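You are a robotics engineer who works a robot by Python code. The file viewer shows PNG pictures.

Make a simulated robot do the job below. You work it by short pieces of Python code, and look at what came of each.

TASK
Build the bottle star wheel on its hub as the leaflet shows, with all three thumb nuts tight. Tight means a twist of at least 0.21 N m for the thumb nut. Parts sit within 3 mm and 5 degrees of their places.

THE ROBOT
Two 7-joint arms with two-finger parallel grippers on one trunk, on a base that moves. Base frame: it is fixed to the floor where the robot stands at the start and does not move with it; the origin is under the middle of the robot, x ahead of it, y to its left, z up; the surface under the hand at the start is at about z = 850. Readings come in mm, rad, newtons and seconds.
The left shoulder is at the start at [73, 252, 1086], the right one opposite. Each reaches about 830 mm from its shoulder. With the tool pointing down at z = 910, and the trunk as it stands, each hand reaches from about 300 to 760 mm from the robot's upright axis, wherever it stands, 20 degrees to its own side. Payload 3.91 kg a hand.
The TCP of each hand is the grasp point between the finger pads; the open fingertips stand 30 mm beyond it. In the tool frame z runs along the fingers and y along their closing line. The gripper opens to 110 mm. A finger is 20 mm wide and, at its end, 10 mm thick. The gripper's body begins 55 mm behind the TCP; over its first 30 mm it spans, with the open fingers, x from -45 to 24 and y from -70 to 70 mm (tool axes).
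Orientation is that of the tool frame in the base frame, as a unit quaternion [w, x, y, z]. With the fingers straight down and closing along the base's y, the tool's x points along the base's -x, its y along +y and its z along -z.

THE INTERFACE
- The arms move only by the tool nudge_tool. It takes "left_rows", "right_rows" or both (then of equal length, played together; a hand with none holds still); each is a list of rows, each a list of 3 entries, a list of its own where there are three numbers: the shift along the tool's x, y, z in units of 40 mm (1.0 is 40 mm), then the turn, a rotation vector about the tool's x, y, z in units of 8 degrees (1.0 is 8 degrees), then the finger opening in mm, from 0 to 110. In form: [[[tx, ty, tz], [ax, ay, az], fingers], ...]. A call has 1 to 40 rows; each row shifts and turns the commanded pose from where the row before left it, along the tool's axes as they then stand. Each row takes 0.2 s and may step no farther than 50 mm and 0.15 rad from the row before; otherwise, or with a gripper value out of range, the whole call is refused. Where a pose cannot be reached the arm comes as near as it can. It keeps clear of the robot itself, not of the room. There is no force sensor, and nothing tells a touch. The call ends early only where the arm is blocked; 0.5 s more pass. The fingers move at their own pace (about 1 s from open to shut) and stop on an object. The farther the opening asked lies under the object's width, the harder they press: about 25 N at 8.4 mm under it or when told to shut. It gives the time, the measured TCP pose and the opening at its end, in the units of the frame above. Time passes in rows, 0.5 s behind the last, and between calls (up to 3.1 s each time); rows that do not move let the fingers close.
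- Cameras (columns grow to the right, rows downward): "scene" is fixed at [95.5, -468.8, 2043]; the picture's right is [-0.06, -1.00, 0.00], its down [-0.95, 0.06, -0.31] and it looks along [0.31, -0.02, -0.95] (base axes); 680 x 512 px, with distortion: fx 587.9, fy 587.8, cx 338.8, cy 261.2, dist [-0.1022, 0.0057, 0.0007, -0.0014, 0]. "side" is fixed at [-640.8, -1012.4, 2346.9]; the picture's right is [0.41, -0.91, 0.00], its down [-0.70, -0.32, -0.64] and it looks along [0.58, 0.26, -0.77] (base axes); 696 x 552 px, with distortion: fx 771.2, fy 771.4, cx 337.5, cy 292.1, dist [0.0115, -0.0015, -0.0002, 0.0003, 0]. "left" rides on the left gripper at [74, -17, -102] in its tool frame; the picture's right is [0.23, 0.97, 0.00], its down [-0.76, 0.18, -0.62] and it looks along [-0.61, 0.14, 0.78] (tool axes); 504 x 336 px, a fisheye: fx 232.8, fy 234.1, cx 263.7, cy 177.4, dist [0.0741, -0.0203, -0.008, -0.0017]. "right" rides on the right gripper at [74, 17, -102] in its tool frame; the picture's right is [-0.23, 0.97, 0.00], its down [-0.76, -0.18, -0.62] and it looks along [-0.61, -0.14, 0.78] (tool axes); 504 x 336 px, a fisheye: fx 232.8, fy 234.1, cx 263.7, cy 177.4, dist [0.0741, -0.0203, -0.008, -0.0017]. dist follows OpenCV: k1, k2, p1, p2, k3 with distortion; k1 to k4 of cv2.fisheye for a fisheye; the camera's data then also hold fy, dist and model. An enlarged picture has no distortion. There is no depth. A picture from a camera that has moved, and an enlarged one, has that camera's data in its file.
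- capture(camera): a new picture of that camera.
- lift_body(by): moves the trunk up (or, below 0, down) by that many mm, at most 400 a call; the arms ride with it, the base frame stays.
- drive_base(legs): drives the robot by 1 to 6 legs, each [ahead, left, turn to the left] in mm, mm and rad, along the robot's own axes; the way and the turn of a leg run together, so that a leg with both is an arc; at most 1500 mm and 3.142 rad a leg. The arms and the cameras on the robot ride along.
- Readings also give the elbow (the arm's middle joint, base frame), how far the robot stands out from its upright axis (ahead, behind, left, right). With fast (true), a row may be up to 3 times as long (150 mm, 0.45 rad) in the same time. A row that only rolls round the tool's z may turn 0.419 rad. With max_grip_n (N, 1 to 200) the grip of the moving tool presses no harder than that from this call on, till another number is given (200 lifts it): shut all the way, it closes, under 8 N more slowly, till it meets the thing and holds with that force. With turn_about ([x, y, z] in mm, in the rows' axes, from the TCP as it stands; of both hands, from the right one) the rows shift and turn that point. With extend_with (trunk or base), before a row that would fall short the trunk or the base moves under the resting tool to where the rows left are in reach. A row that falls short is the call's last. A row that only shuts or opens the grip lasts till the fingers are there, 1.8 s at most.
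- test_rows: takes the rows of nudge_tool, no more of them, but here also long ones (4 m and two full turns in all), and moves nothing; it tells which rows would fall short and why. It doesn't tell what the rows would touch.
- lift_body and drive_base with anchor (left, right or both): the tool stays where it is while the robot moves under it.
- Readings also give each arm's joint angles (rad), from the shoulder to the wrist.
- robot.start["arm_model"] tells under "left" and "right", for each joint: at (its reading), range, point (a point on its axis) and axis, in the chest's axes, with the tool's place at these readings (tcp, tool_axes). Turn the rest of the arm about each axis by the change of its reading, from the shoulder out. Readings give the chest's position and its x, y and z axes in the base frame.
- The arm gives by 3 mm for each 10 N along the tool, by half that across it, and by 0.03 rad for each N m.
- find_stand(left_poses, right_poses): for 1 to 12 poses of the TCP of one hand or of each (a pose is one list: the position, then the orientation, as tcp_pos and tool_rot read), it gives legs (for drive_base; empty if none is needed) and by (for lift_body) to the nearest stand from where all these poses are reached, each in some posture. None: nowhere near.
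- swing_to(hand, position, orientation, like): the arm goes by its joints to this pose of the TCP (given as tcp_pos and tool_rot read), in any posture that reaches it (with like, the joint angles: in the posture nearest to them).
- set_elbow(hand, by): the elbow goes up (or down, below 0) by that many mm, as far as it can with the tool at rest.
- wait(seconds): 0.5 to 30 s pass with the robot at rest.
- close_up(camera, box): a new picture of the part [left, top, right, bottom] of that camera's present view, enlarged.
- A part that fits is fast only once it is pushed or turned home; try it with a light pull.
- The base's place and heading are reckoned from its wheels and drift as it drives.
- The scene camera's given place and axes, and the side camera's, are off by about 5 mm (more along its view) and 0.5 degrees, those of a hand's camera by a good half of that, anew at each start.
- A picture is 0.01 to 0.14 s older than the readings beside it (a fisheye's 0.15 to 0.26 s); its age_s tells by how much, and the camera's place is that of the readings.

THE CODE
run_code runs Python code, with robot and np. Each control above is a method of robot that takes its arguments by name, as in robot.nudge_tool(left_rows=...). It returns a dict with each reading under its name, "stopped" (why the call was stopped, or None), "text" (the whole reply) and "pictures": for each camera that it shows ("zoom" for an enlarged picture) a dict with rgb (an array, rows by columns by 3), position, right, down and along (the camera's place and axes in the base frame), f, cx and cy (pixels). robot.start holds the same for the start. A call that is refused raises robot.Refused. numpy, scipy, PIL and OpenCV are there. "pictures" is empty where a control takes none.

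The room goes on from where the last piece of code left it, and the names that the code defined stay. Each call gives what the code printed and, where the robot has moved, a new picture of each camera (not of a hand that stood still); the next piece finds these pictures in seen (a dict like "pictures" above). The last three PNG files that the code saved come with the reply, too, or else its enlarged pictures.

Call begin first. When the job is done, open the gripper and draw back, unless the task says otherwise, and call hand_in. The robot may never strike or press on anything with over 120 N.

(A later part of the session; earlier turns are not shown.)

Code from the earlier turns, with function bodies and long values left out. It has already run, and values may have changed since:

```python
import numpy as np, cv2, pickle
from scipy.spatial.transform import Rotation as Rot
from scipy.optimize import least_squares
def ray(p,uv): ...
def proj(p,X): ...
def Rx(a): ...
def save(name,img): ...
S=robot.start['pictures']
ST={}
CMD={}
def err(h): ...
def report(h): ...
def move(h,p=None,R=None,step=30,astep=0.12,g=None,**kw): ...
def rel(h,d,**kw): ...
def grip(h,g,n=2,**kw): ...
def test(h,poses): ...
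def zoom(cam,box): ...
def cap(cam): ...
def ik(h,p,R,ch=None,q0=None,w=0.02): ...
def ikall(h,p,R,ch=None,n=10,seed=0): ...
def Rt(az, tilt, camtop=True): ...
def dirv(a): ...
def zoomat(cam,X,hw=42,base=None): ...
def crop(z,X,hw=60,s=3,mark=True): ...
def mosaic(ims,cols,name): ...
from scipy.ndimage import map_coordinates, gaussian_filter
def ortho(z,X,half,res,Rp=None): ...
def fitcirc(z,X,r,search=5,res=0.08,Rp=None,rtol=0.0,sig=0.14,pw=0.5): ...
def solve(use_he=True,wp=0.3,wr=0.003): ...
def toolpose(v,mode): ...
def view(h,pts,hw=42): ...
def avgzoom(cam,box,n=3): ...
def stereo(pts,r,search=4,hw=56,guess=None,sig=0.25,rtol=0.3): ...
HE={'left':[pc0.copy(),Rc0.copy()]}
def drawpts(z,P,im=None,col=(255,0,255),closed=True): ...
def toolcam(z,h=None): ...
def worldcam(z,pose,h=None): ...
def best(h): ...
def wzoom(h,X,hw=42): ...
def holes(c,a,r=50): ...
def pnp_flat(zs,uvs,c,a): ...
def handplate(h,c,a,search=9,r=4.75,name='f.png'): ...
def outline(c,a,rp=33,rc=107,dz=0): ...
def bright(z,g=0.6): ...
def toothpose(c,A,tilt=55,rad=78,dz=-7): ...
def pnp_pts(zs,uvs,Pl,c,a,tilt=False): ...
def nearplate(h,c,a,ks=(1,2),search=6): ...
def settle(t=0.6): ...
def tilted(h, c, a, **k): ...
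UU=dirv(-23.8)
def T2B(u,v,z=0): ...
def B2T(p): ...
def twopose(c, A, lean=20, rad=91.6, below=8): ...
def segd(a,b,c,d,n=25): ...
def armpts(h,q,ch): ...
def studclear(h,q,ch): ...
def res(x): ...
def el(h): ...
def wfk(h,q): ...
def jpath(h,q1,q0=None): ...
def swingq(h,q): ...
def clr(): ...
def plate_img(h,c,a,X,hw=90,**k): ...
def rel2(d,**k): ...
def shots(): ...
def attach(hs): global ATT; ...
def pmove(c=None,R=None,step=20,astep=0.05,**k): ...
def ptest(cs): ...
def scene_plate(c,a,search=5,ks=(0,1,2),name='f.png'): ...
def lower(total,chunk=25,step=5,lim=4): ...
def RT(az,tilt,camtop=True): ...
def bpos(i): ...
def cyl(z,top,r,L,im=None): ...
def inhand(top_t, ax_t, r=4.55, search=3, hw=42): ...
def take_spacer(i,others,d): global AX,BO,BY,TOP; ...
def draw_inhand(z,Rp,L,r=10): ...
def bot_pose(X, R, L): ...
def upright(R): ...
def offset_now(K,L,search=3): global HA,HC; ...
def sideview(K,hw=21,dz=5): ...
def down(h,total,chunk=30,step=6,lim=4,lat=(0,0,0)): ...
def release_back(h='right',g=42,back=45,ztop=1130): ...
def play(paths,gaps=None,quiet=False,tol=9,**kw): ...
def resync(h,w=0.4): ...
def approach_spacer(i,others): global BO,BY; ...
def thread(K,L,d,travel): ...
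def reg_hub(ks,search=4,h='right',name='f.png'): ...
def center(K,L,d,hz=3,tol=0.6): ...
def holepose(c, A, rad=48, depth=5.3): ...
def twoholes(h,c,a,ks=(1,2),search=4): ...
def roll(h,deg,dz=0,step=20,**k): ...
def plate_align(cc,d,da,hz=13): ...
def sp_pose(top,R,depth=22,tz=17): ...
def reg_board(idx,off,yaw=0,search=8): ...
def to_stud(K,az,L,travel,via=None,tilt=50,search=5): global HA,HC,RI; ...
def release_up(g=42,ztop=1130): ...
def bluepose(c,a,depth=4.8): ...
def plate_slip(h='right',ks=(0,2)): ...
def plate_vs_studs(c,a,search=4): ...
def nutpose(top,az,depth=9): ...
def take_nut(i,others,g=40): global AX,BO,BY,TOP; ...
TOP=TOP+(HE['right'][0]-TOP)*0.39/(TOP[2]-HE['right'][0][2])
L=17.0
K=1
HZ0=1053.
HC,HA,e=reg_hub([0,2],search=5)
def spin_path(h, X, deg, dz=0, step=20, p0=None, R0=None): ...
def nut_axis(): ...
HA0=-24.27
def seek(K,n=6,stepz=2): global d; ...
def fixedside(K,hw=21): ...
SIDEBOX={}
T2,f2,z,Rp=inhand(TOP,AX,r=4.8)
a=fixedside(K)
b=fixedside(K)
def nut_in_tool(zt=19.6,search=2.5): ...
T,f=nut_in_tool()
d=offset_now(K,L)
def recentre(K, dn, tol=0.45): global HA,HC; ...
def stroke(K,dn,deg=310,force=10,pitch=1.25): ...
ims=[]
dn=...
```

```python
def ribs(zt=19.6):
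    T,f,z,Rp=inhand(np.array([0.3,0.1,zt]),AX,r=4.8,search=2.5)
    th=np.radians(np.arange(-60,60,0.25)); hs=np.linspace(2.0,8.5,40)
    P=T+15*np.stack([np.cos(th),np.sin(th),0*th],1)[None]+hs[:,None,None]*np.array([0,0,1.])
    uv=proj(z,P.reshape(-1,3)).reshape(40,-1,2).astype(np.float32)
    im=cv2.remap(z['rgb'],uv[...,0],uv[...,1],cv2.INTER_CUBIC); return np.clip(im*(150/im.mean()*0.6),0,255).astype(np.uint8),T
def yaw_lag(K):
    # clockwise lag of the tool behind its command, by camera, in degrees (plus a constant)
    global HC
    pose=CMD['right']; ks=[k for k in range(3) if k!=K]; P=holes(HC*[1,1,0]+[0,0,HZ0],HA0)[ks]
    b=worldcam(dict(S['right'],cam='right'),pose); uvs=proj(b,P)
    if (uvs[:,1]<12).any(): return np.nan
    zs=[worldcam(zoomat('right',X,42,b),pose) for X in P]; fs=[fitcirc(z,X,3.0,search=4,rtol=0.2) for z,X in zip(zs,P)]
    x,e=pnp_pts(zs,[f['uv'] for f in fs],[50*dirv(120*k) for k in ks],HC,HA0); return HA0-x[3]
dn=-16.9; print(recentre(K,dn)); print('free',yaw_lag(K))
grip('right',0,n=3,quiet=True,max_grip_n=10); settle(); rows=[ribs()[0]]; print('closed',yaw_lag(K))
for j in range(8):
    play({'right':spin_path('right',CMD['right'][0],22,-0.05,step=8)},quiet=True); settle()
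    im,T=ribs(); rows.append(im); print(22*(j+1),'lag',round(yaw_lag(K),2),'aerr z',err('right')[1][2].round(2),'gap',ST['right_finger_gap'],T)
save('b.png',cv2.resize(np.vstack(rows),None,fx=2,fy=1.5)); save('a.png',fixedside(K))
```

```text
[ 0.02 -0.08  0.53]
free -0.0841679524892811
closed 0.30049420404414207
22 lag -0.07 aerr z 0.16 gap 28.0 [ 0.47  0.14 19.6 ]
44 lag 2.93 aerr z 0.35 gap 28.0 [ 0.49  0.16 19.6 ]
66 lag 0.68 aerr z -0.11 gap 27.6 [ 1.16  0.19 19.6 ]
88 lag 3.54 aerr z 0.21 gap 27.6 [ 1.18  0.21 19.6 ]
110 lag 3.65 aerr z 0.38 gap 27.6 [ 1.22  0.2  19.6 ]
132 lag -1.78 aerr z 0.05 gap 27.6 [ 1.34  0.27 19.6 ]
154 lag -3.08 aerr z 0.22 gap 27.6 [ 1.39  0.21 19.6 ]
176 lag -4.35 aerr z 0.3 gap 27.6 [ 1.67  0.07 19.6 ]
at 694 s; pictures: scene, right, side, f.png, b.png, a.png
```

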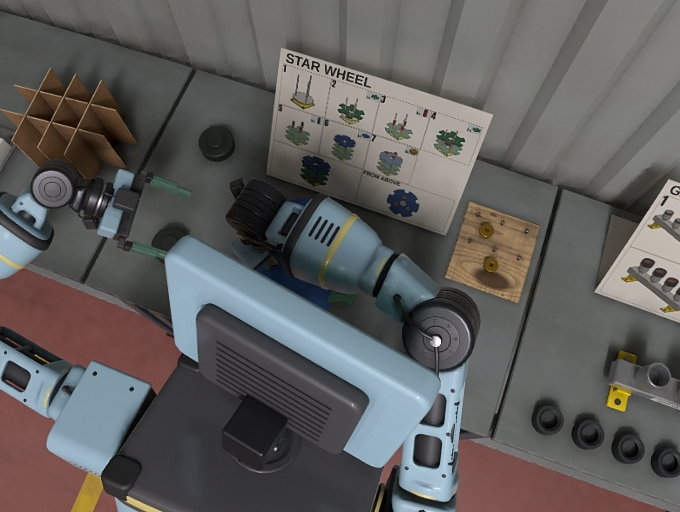

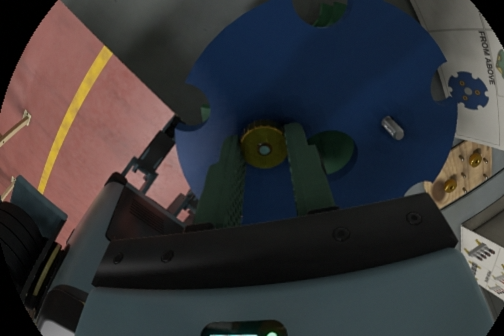

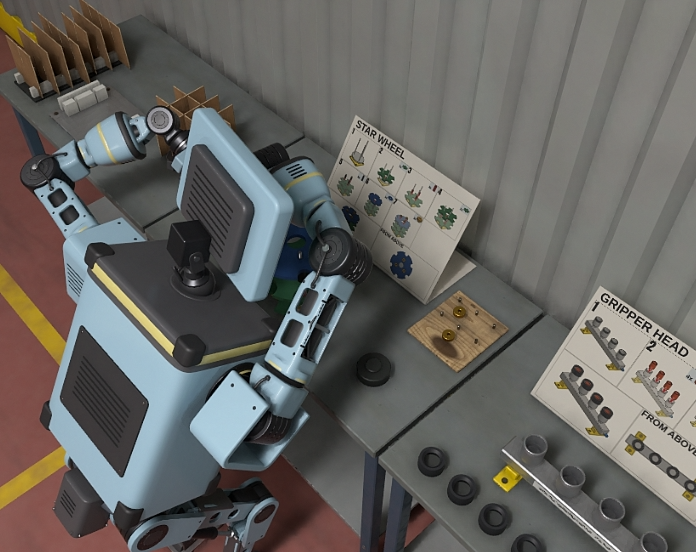

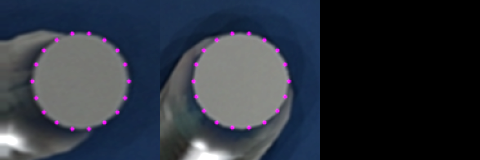

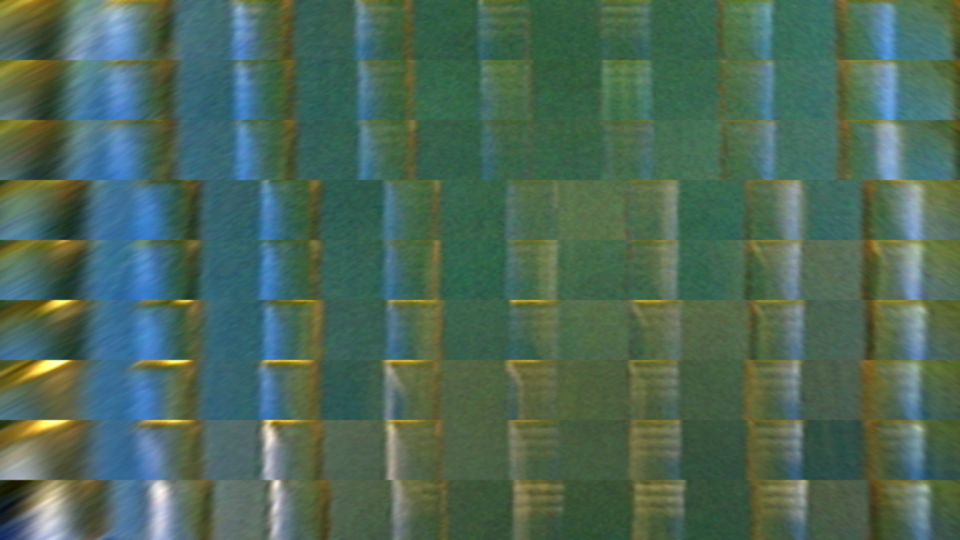

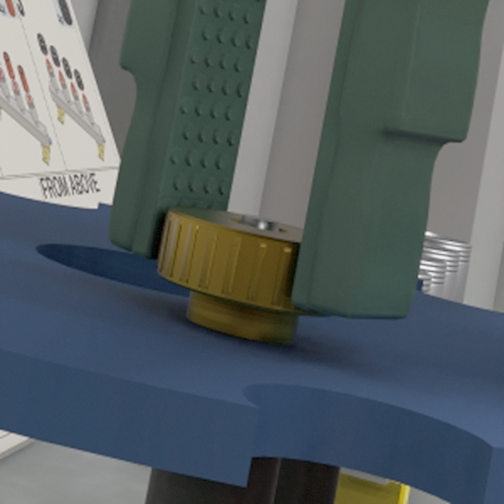

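```python
def ribphase(im):
    g=np.log(im.astype(float)+10).mean(0); e=np.linalg.norm(np.gradient(gaussian_filter(g,(1,0)),axis=0),axis=1)
    return e
def ribshift(a,b):
    ea,eb=np.sqrt(ribphase(a)),np.sqrt(ribphase(b)); ea=ea-ea.mean(); eb=eb-eb.mean()
    s=np.arange(-30,31); c=[np.dot(ea[70:410],eb[70+k:410+k]) for k in s]; return s[int(np.argmax(c))]*0.25
def turn_watch(n,deg,dz_per=0.0,step=8):
    rows=[ribs()[0]]; out=[]
    for j in range(n):
        play({'right':spin_path('right',CMD['right'][0],deg,-dz_per,step=step)},quiet=True); settle()
        im,T=ribs(); sh=ribshift(rows[-1],im); rows.append(im); out.append(sh)
        print(deg*(j+1),'rib shift',sh,'aerr z',err('right')[1][2].round(2),'gap',ST['right_finger_gap'],T,'q7',ST['right_joint angles'][6])
    save('b.png',cv2.resize(np.vstack(rows),None,fx=2,fy=1.2)); return out
turn_watch(6,21,0.05); save('a.png',fixedside(K))
```

```text
21 rib shift -0.75 aerr z 0.25 gap 27.6 [ 1.6   0.24 19.6 ] q7 0.66
42 rib shift 0.25 aerr z 0.42 gap 27.6 [ 1.81  0.25 19.6 ] q7 1.023
63 rib shift -3.0 aerr z 0.43 gap 27.7 [ 1.8   0.75 19.6 ] q7 1.388
84 rib shift -0.25 aerr z 0.11 gap 27.9 [ 1.74  0.21 19.6 ] q7 1.761
105 rib shift -0.75 aerr z -0.13 gap 29.5 [ 0.28  0.25 19.6 ] q7 2.131
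126 rib shift -5.75 aerr z 0.26 gap 27.9 [ 0.24  0.18 19.6 ] q7 2.466
at 704 s; pictures: scene, right, side, b.png, a.png
```

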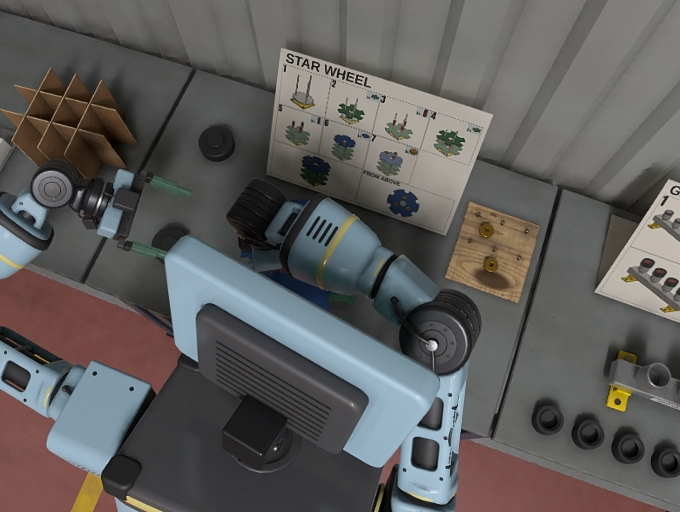

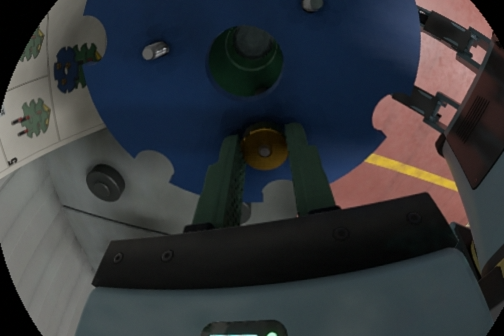

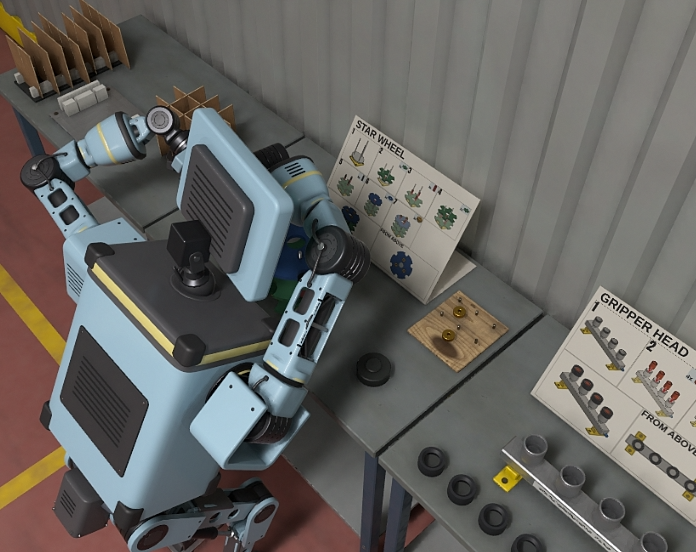

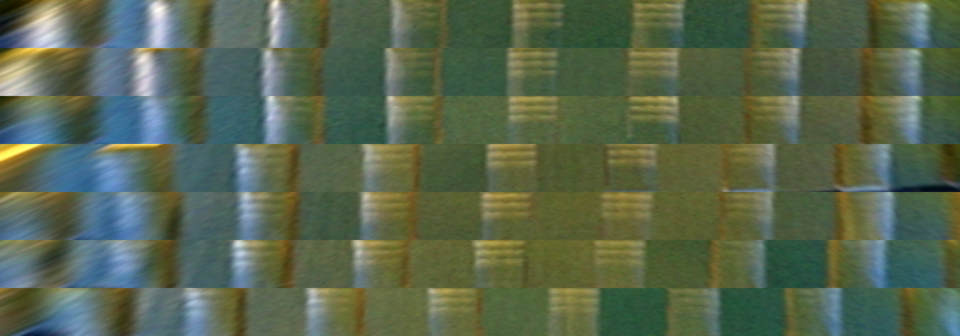

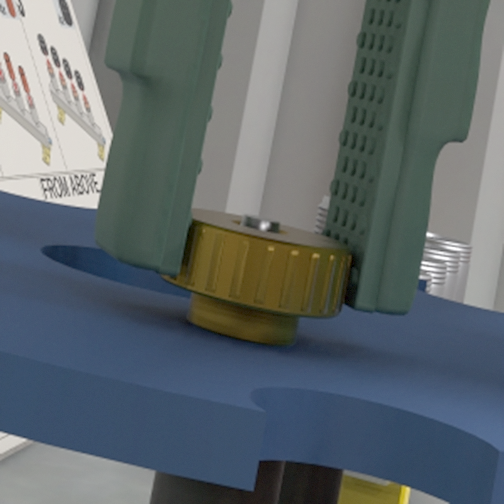

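```python
grip('right',40,n=3,quiet=True,max_grip_n=200)
play({'right':spin_path('right',CMD['right'][0],-302,0,step=22)},quiet=True); settle()
dn=-17.6; print(recentre(K,dn))
free=[]
for dg in (-4,-4,4,4):
    play({'right':spin_path('right',CMD['right'][0],dg)},quiet=True); settle(); free.append(yaw_lag(K))
print('free lag',np.array(free),ST['right_joint angles'])
play({'right':spin_path('right',CMD['right'][0],-12)},quiet=True)
grip('right',0,n=3,quiet=True); settle(); print('closed',round(yaw_lag(K),2),ST['right_finger_gap'])
rows=[ribs()[0]]
for j in range(8):
    play({'right':spin_path('right',CMD['right'][0],4)},quiet=True); settle()
    im,T=ribs(); sh=ribshift(rows[-1],im); rows.append(im)
    print(4*(j+1),'rib shift',sh,'lag',round(yaw_lag(K),2),'aerr z',err('right')[1][2].round(2),'gap',ST['right_finger_gap'],T)
save('b.png',cv2.resize(np.vstack(rows),None,fx=2,fy=1.2))
```

```text
[-0.5  -0.53 -0.29]
free lag [-0.04 -0.07  0.77  0.2 ] [2.423, -0.147, -1.379, 1.333, -1.295, 1.773, -2.66]
closed 0.05 27.2
4 rib shift -1.75 lag 0.54 aerr z 0.57 gap 27.1 [ 1.7   0.23 19.6 ]
8 rib shift -0.25 lag 0.24 aerr z 0.3 gap 27.1 [ 1.73  0.24 19.6 ]
12 rib shift 0.0 lag 0.14 aerr z 0.42 gap 27.1 [ 1.75  0.23 19.6 ]
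16 rib shift -0.25 lag 1.0 aerr z 0.54 gap 27.1 [ 1.71  0.21 19.6 ]
20 rib shift 0.0 lag 0.86 aerr z 0.29 gap 27.1 [ 1.72  0.22 19.6 ]
24 rib shift 0.0 lag 4.11 aerr z 0.51 gap 27.1 [ 1.72  0.2  19.6 ]
28 rib shift -0.25 lag 4.51 aerr z 0.42 gap 27.1 [ 1.74  0.2  19.6 ]
32 rib shift 0.0 lag 4.2 aerr z 0.48 gap 27.1 [ 1.72  0.21 19.6 ]
at 727 s; pictures: scene, right, side, f.png, b.png
```

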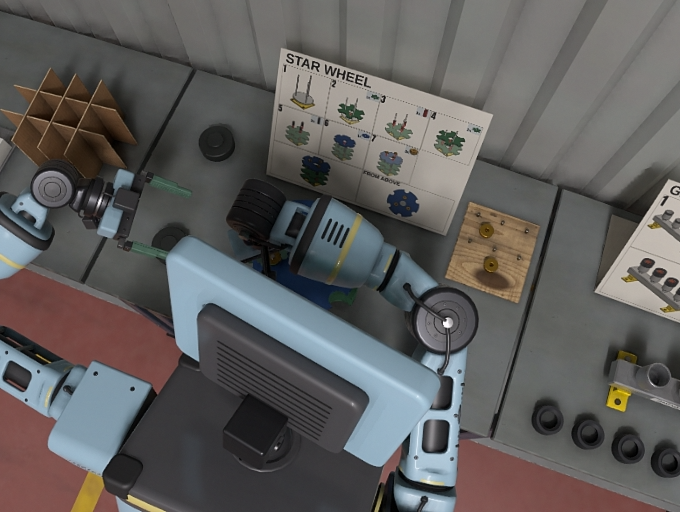

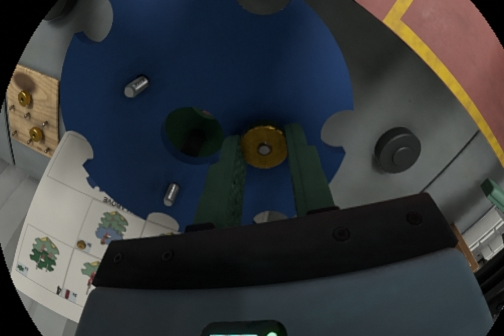

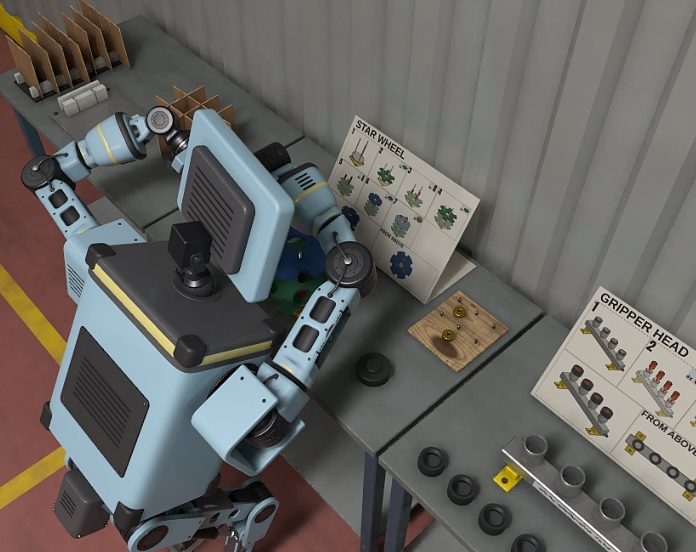

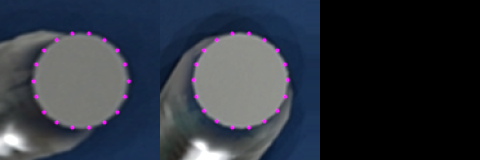

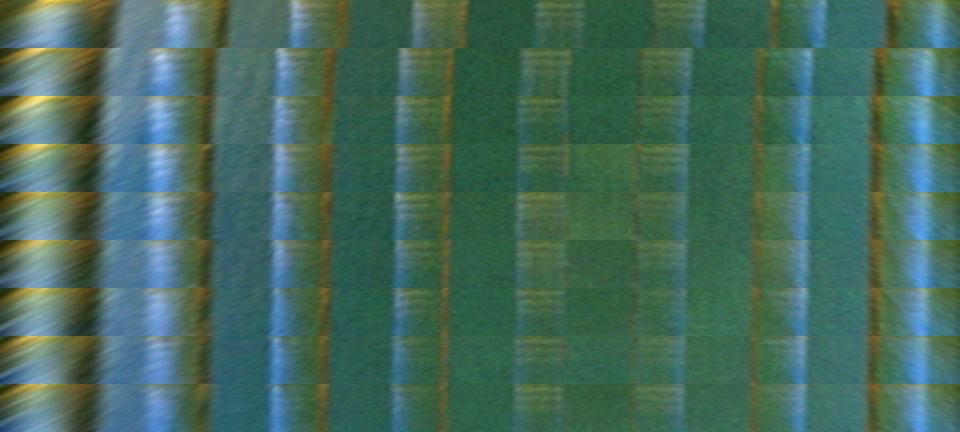

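```python
def tighten(n,deg=6,lagmax=1.3):
    rows=[ribs()[0]]; lags=[]
    for j in range(n):
        play({'right':spin_path('right',CMD['right'][0],deg,-1.4*deg/360)},quiet=True); settle()
        im,T=ribs(); sh=ribshift(rows[-1],im); rows.append(im); lag=err('right')[1][2]; lags.append(lag)
        print(deg*(j+1),'rib shift',sh,'aerr z',lag.round(2),'gap',ST['right_finger_gap'],T[:2],'q7',ST['right_joint angles'][6])
        if (sh<-0.55*deg and j>0) or np.mean(lags[-2:])>lagmax: break
    save('b.png',cv2.resize(np.vstack(rows),None,fx=2,fy=0.8))
tighten(16)
```

```text
6 rib shift 0.0 aerr z 0.13 gap 27.1 [1.72 0.2 ] q7 -2.217
12 rib shift -0.25 aerr z 0.16 gap 27.1 [1.71 0.2 ] q7 -2.115
18 rib shift 0.0 aerr z 0.2 gap 27.1 [1.71 0.2 ] q7 -2.012
24 rib shift 0.0 aerr z 0.23 gap 27.1 [1.7  0.19] q7 -1.911
30 rib shift -2.75 aerr z 0.83 gap 27.4 [1.85 0.18] q7 -1.819
36 rib shift -6.25 aerr z 0.46 gap 28.6 [1.68 0.19] q7 -1.712
at 733 s; pictures: scene, right, side, b.png
```

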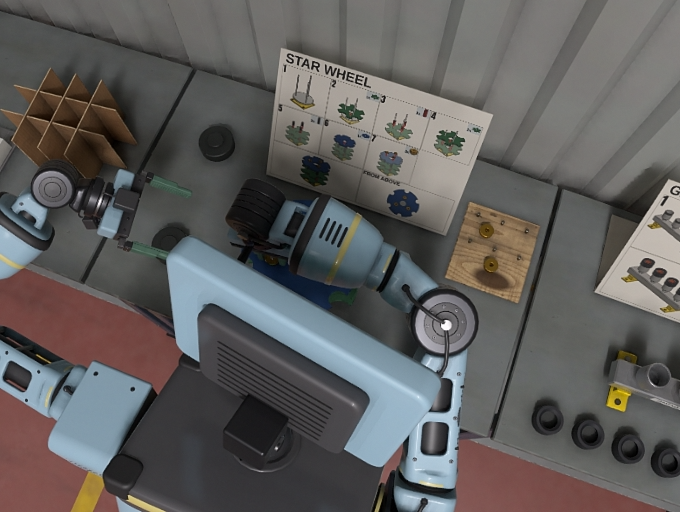

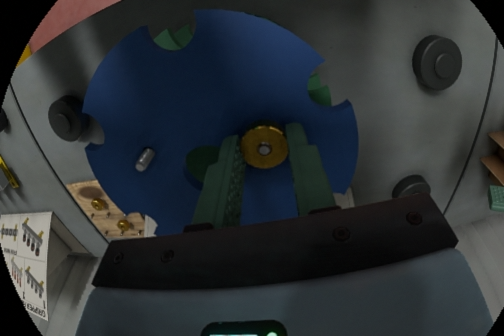

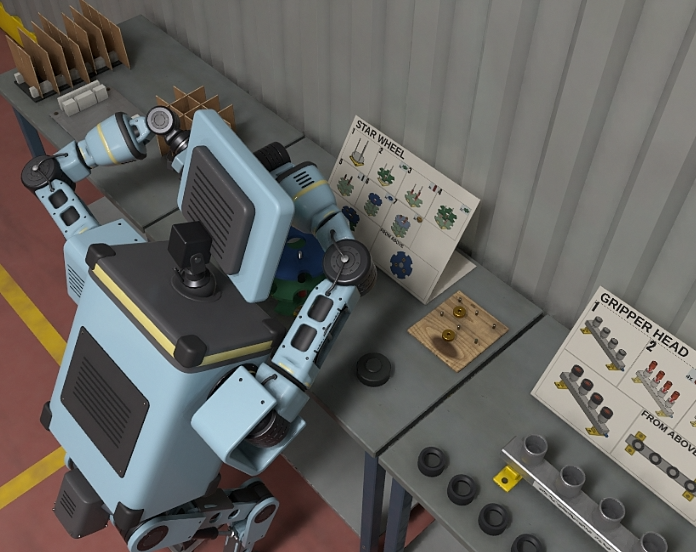

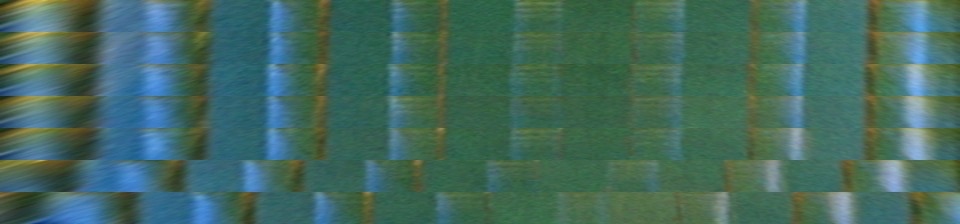

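```python
def frame():
    zs=[cap('right') for _ in range(3)]; z=zs[0]; z['g']=np.mean([cv2.cvtColor(a['rgb'],cv2.COLOR_RGB2GRAY).astype(np.float32) for a in zs],0); return z
def cam_motion(a,b):
    w=worldcam(a,CMD['right'])
    norm=lambda g:np.clip(128+90*(np.log(g+8)-cv2.GaussianBlur(np.log(g+8),(0,0),12)),0,255).astype(np.uint8)
    ga,gb=norm(a['g']),norm(b['g']); m=np.zeros_like(ga); m[6:185,14:490]=255; m[105:,150:380]=0
    P=cv2.goodFeaturesToTrack(ga,200,0.03,6,mask=m); Q,st,er=cv2.calcOpticalFlowPyrLK(ga,gb,P,None,winSize=(15,15),maxLevel=2)
    P=P[st[:,0]==1,0]; Q=Q[st[:,0]==1,0]; D=ray(w,P); o=w['position']; X=[]
    for dd in D:
        t=1500
        if dd[2]<-0.05:
            t1=(1036-o[2])/dd[2]; t2=(850-o[2])/dd[2]
            t=t1 if np.hypot(*(o+t1*dd-HC)[:2])<115 else (t2 if 400<(o+t2*dd)@UU<950 else min(1200,-o[2]/dd[2]))
        X.append(o+t*dd)
    X=np.array(X); E=ray(w,Q)
    def f(x):
        v=(X-o-x[:3])@Rot.from_rotvec(np.radians(x[3:])).as_matrix(); return ((v/np.linalg.norm(v,axis=1,keepdims=True)-E)*233).ravel()
    s=least_squares(f,np.zeros(6),loss='soft_l1',f_scale=0.15); return s.x,len(X),np.median(np.abs(s.fun))
def springback(load=3.0):
    grip('right',0,n=3,quiet=True); g0=ST['right_finger_gap']; r0=ribs()[0]
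    play({'right':spin_path('right',CMD['right'][0],load)},quiet=True); settle(); a=frame(); g1=ST['right_finger_gap']; sh=ribshift(r0,ribs()[0]); qa=ST['right_joint angles'][6]
    grip('right',38,n=3,quiet=True); settle(); b=frame(); x,n,e=cam_motion(a,b)
    print('load',load,'gap',g0,g1,'rib shift',sh,'spring-back cw deg',round(-x[5],3),'-> N m',round(np.radians(-x[5])/0.03,2),'dq7',round(ST['right_joint angles'][6]-qa,3),'| move',x[:5],n,round(e,3))
    play({'right':spin_path('right',CMD['right'][0],-load)},quiet=True); settle()
grip('right',38,n=3,quiet=True); play({'right':spin_path('right',CMD['right'][0],-9)},quiet=True); settle()
a=frame(); grip('right',44,n=3,quiet=True); settle(); print('null test',cam_motion(a,frame())); grip('right',38,n=2,quiet=True)
for ld in (1.5,3,4.5): springback(ld)
```

```text
null test (array([-0.02, -0.04, -0.03, -0.  , -0.  , -0.  ]), 64, np.float64(0.01814191809189844))
load 1.5 gap 27.0 27.2 rib shift -0.5 spring-back cw deg 0.96 -> N m 0.56 dq7 0.018 | move [ 0.35  1.76 -0.04  0.01 -0.06] 74 0.175
load 3 gap 27.2 27.5 rib shift -2.25 spring-back cw deg 0.425 -> N m 0.25 dq7 0.009 | move [ 0.1   1.16 -0.03  0.01 -0.05] 76 0.153
load 4.5 gap 27.1 27.3 rib shift -4.0 spring-back cw deg 0.671 -> N m 0.39 dq7 0.013 | move [ 0.11  1.68  0.1   0.16 -0.14] 62 0.157
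at 753 s; pictures: scene, right, side, 1450_zoom.png, 1459_zoom.png, 1465_zoom.png
```

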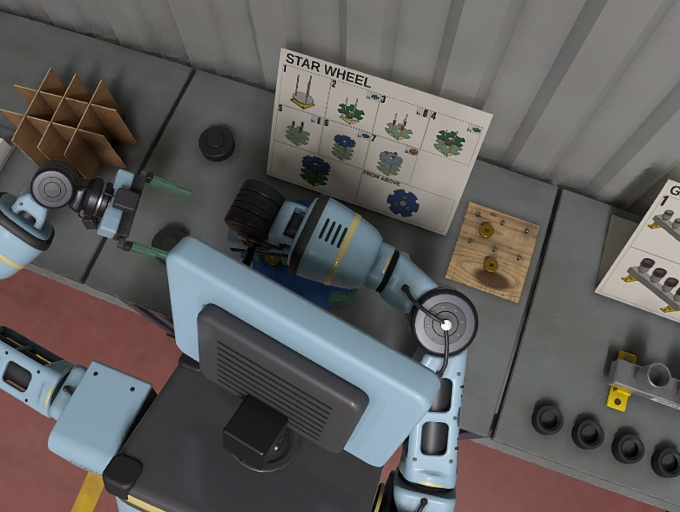

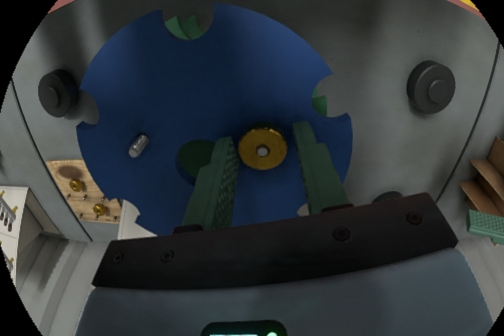

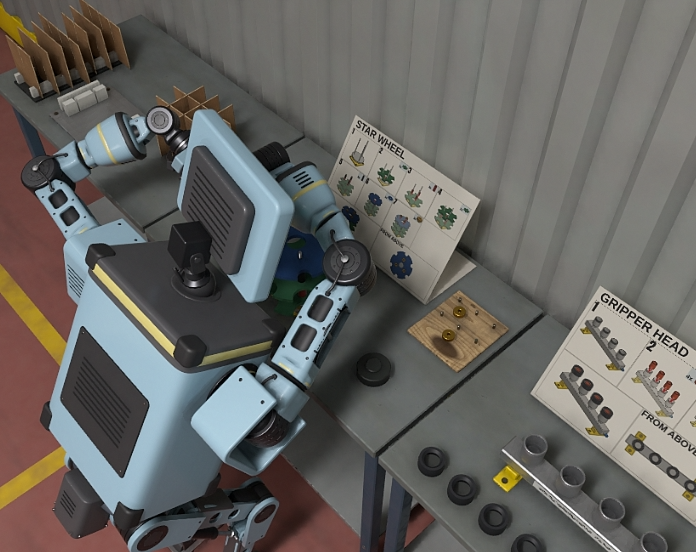

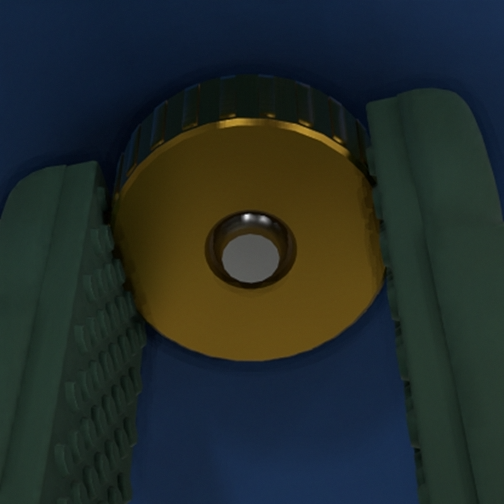

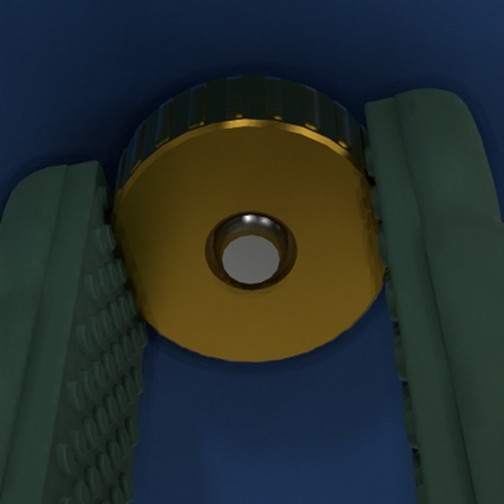

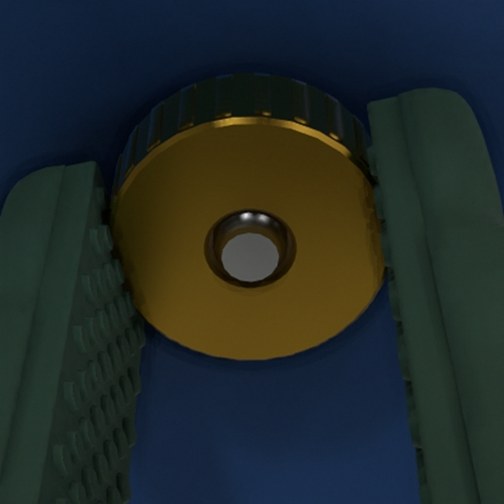

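```python
def unwind_to(az,ztop=1125):
    move('right',CMD['right'][0]*[1,1,0]+[0,0,ztop],step=12,quiet=True)
    R=CMD['right'][1]; cur=(np.degrees(np.arctan2(R[1,0],R[0,0]))+23.8); q7=np.degrees(ST['right_joint angles'][6])
    dg=(cur-az)%360
    if q7+dg>165: dg-=360
    play({'right':spin_path('right',CMD['right'][0],dg,0,step=22)}); settle(); resync('right')
def nut_to_stud(K,az):
    global TOP,HC,HA,d
    TOP=TOP+(HE['right'][0]-TOP)*0.39/(TOP[2]-HE['right'][0][2]); print('TOP',TOP)
    R=RT(0,0); p,R=bot_pose(holes(HC,HA)[K]+[0,0,25],R,L)
    way=[(T2B(700,-530,1000),CMD['right'][1]),(T2B(650,-450,p[2]),R),(p,R)]
    pa=spin_path('right',p,-az,p0=p,R0=R); pb=spin_path('right',p,300,-40,p0=pa[-1][0],R0=pa[-1][1])
    t=test('right',way+pa+(pb if az>200 else [])); assert 'every' in t['text']
    for a,b in way: move('right',a,b,quiet=True)
    play({'right':spin_path('right',nut_axis(),-az)}); settle(); resync('right')
    HC,HA,e=reg_hub([k for k in range(3) if k!=K],search=4); print(HC,HA)
    move('right',*bot_pose(holes(HC,HA)[K]+[0,0,6],CMD['right'][1],L),step=10); settle()
    d=center(K,L,offset_now(K,L),hz=2.5,tol=0.5); save('a.png',fixedside(K))
unwind_to(0)
move('right',T2B(680,-480,1110),RT(0,0),quiet=True)
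take_nut(7,[7,8])
K=0; nut_to_stud(0,245)
```

```text
right p [ 433.6 -366.9 1129.7] err [-0.33  1.48  4.7 ] aerr [ 0.09 -0.14  0.26] gap 37.7 J [ 2.77 -0.17 -1.67  1.2  -0.89  1.62  1.34] stop None
[-5.04  0.85 -7.89] -0.2952101518714378 1.8474111129762605e-13
[-3.71  1.73 -8.38] -0.20260462051991668 1.2576606422953773e-12 d [  0.98   0.35 -17.56]
r 4.476641745037489
[-4.11  1.87 -8.38] -0.20260462051991668 0.0 d [-0.41  0.52  0.12]
r 4.472370504407961
before [-0.6  -0.28 19.58]
closed [-0.53  0.27 19.58] 4.525352435941518 28.5
lifted [-0.53  0.27 19.58] 4.517623804605264 28.5
TOP [-0.28  0.32 19.19]
every row is in reach
right p [ 484.1 -440.  1113.1] err [-0.24 -0.47  0.86] aerr [0.21 0.08 0.27] gap 28.5 J [ 2.45 -0.1  -1.35  1.1  -1.34  1.88 -3.01] stop None
[ 439.15 -418.67 1051.94] -24.234686312205216
right p [ 482.2 -438.  1096.6] err [-2.59  1.67  2.47] aerr [0.1  0.11 0.01] gap 28.5 J [ 2.43 -0.08 -1.39  1.15 -1.33  1.84 -2.99] stop None
hub [ 438.91 -418.27 1052.17] -24.22 bottom - stud [-1.04  0.35  7.11] table [-1.09 -0.11  7.11]
hub [ 438.89 -419.59 1052.76] -24.22 bottom - stud [0.8  0.11 1.31] table [0.69 0.43 1.31]
hub [ 438.6  -419.54 1051.58] -24.21 bottom - stud [0.87 0.11 3.14] table [0.75 0.45 3.14]
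hub [ 438.68 -419.49 1052.22] -24.24 bottom - stud [-0.14  0.23  1.92] table [-0.22  0.15  1.92]
at 784 s; pictures: scene, right, side, b.png, f.png, a.png
```

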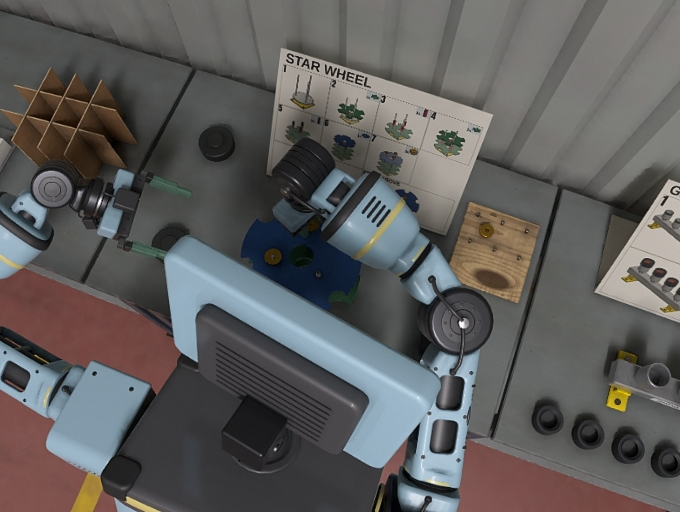

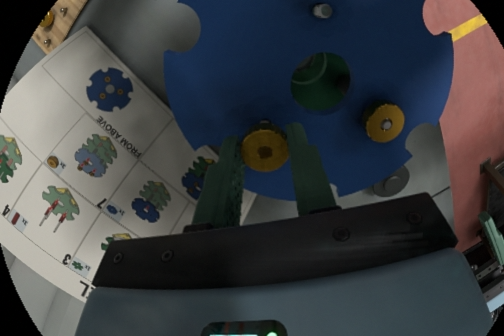

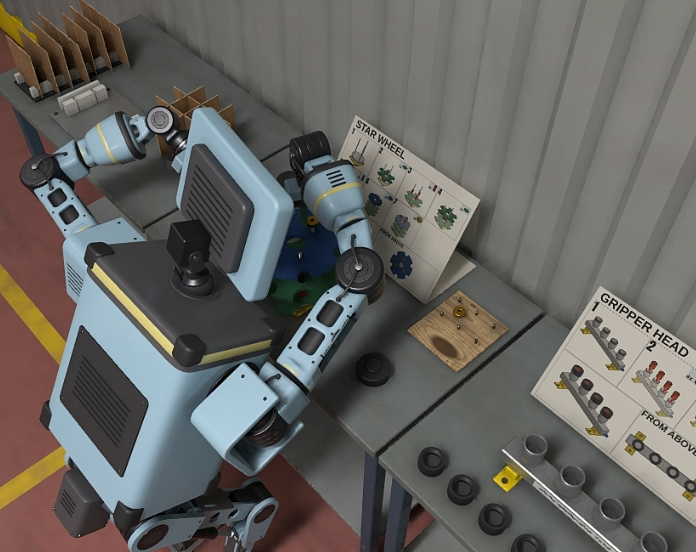

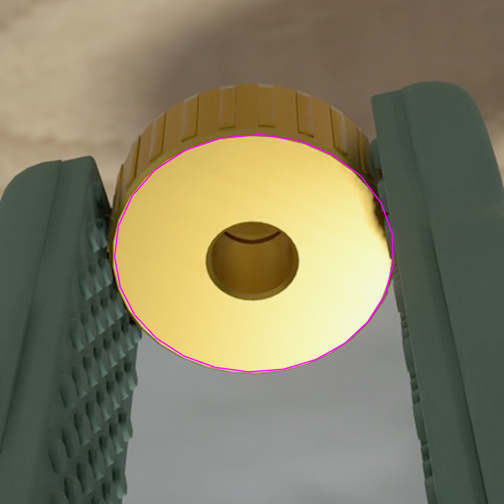

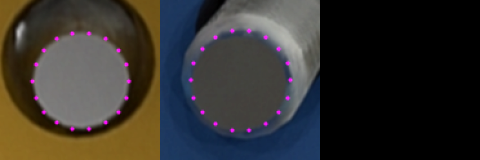

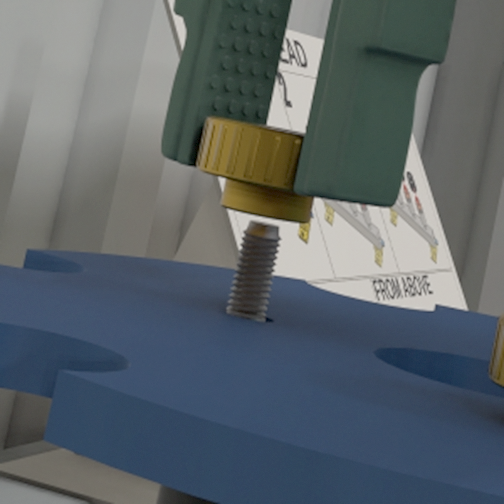

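```python
import inspect
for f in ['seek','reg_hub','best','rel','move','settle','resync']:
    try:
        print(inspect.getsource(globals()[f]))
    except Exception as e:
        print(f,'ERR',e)
print(K,d,TOP,L,HC,HA,SIDEBOX)
report('right')
```

```text
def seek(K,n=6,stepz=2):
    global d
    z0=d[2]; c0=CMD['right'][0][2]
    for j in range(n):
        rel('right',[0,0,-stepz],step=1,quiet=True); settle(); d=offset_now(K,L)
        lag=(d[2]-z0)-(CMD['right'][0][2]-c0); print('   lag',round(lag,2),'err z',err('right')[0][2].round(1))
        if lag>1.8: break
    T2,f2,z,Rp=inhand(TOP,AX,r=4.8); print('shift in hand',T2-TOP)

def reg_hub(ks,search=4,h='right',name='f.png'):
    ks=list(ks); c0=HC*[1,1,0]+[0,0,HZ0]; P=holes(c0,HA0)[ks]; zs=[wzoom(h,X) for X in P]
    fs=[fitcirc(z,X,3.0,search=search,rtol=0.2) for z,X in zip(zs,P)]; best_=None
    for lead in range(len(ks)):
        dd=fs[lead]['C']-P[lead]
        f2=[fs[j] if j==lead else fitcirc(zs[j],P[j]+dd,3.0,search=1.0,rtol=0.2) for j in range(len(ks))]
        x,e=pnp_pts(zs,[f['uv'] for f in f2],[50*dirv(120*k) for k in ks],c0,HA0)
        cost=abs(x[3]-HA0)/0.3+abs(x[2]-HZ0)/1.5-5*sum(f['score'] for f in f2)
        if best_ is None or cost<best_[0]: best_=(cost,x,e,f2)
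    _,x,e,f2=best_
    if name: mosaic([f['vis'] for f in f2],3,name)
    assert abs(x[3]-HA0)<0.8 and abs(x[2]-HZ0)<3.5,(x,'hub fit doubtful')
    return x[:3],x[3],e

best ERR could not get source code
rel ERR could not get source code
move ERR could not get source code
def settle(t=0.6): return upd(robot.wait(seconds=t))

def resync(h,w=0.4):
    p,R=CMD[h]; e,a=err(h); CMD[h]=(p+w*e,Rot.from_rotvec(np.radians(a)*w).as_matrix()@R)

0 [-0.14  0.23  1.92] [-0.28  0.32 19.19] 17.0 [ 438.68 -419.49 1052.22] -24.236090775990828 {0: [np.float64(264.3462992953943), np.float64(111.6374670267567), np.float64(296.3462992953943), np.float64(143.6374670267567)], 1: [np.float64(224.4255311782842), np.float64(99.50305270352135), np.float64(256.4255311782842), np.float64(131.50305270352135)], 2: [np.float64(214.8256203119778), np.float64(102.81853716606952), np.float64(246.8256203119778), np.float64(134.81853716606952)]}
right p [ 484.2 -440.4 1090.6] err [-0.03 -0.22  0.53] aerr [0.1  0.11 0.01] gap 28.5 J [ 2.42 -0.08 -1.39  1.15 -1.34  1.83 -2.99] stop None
at 784 s; pictures: none, as the robot has not moved
```

```python
ims=[fixedside(K)]
seek(K,3,2); ims.append(fixedside(K))
mosaic([cv2.resize(np.ascontiguousarray(i),(480,480)) for i in ims],2,'a.png')
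```

```text
hub [ 438.96 -418.79 1051.69] -24.22 bottom - stud [-0.12 -0.83  0.7 ] table [ 0.22 -0.81  0.7 ]
   lag 0.78 err z 1.0
hub [ 438.91 -418.93 1051.92] -24.21 bottom - stud [-0.08  0.35 -1.13] table [-0.21  0.28 -1.13]
   lag 0.95 err z 1.8
hub [ 438.45 -418.86 1051.73] -24.21 bottom - stud [-0.11 -0.42 -3.48] table [ 0.07 -0.43 -3.48]
   lag 0.59 err z 0.7
shift in hand [-0.34 -0.28  0.  ]
at 788 s; pictures: scene, right, side, f.png, a.png
```

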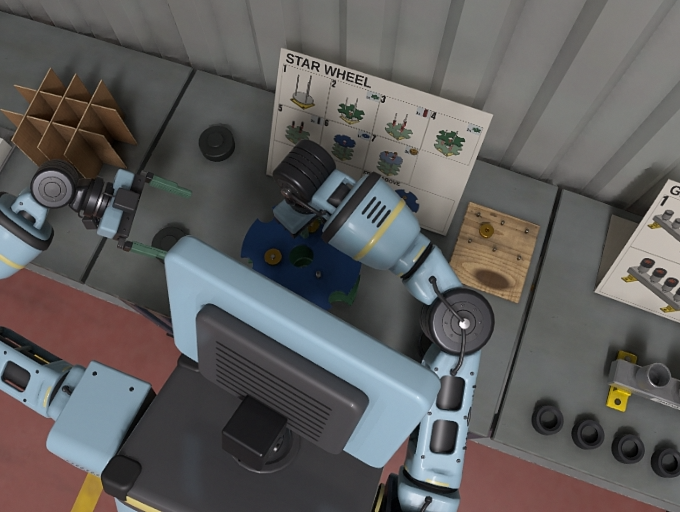

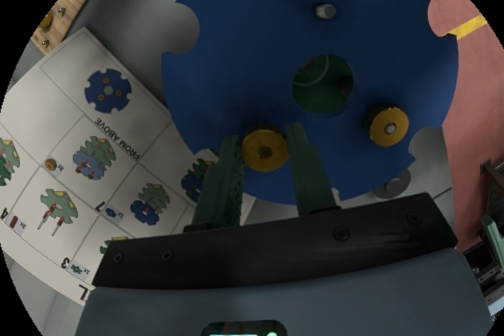

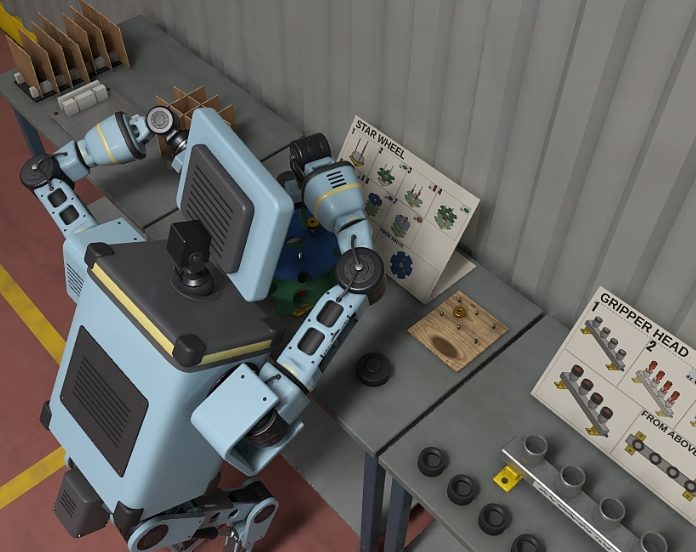

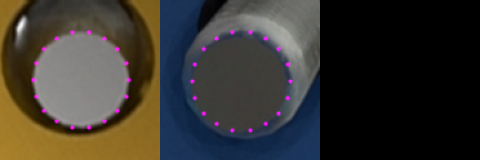

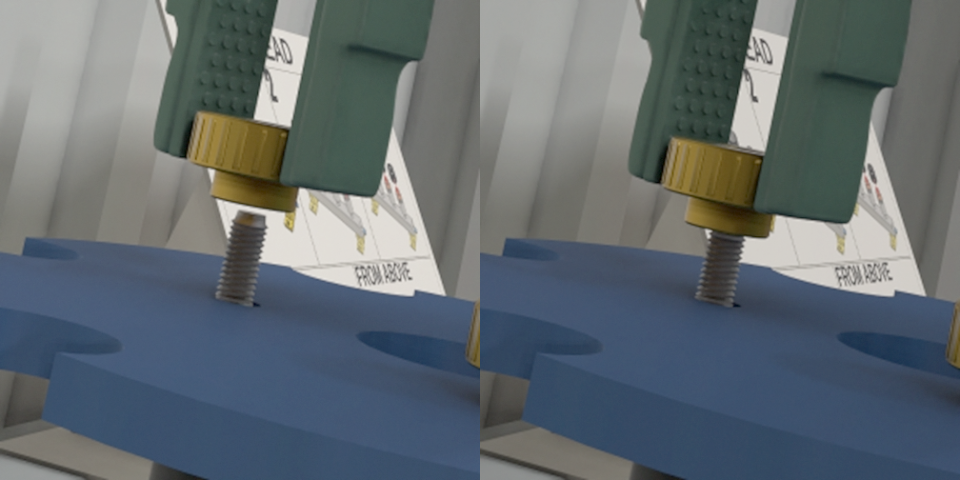

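```python
try:
    seek(K,6,2)
finally:
    save('a.png',fixedside(K))
```

```text
hub [ 438.7  -418.51 1051.69] -24.22 bottom - stud [-0.67 -0.31 -5.35] table [-0.48 -0.56 -5.35]
   lag 0.13 err z 0.9
hub [ 438.62 -418.66 1052.01] -24.2 bottom - stud [-0.69 -0.23 -7.91] table [-0.54 -0.48 -7.91]
   lag -0.43 err z 0.4
hub [ 439.61 -418.9  1051.67] -24.21 bottom - stud [-1.23 -0.03 -9.72] table [-1.11 -0.53 -9.72]
   lag -0.24 err z 0.1
hub [ 439.39 -418.88 1051.87] -24.27 bottom - stud [ -1.05  -0.37 -12.43] table [ -0.81  -0.76 -12.43]
   lag -0.94 err z -0.9
hub [ 439.39 -418.88 1050.85] -24.28 bottom - stud [ -1.03  -0.35 -12.41] table [ -0.8   -0.74 -12.41]
   lag 1.08 err z 1.1
hub [ 439.44 -418.88 1050.  ] -24.31 bottom - stud [ -1.08  -0.4  -12.6 ] table [ -0.83  -0.8  -12.6 ]
   lag 2.88 err z 3.0
shift in hand [-0.78 -0.28  0.  ]
at 796 s; pictures: scene, right, side, f.png, a.png
```

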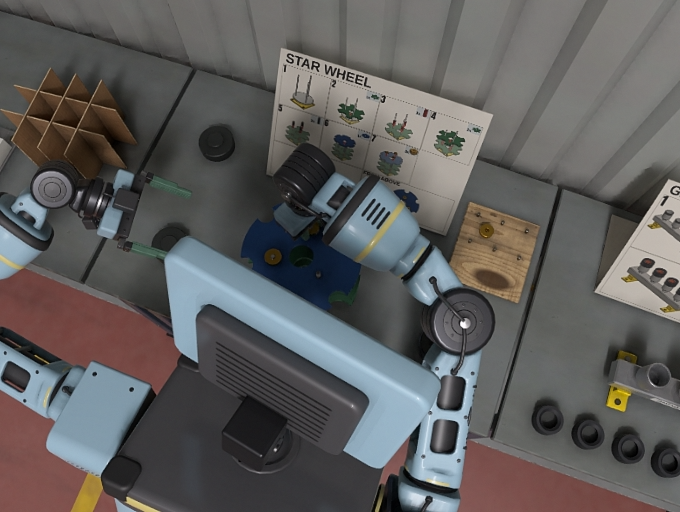

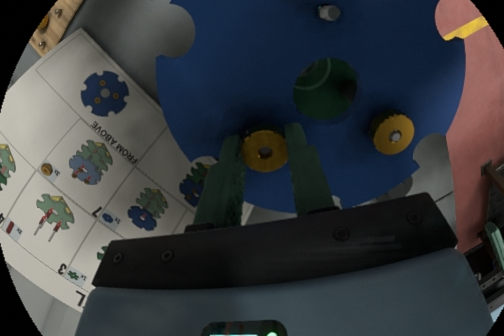

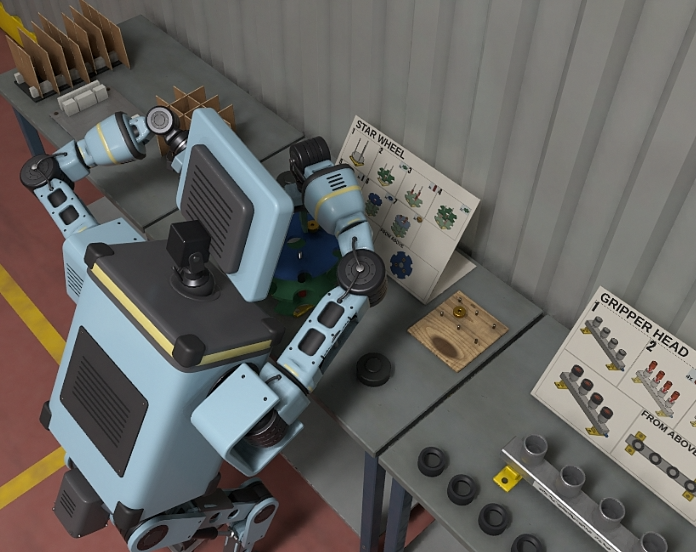

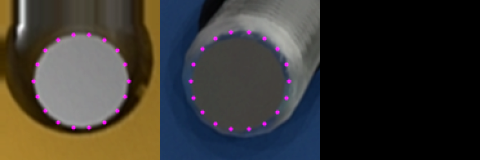

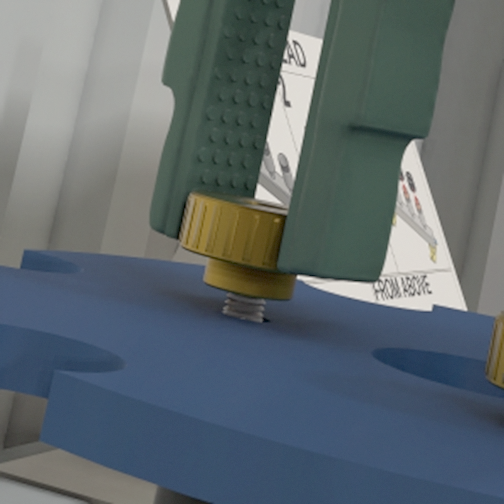

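```python
TOP=inhand(TOP,AX,r=4.8)[0]; print(TOP)
rel('right',[0,0,1.2],step=1,quiet=True); settle(); report('right')
ims=[fixedside(K)]
pa=spin_path('right',nut_axis(),310,-0.6,step=12); print(test('right',pa)['text'][:300])
play({'right':pa}); settle(); report('right'); ims.append(fixedside(K))
mosaic([cv2.resize(np.ascontiguousarray(i),(480,480)) for i in ims],2,'a.png')
```

```text
[-1.06  0.04 19.19]
right p [ 483.8 -440.4 1075.1] err [-0.43 -0.22  1.83] aerr [-0.19  0.25  0.01] gap 27.2 J [ 2.41 -0.07 -1.42  1.18 -1.33  1.8  -2.98] stop None
every row is in reach
every row is in reach
right p [ 483.7 -441.  1074.5] err [-1.37 -0.52  1.83] aerr [-0.15  0.22 -0.15] gap 27.2 J [ 2.73 -0.1  -1.92  1.18 -0.84  1.49  2.27] stop None
right p [ 483.7 -441.  1074.5] err [-1.37 -0.52  1.83] aerr [-0.15  0.06 -0.07] gap 27.2 J [ 2.74 -0.1  -1.92  1.18 -0.84  1.49  2.26] stop None
at 803 s; pictures: scene, right, side, a.png
```

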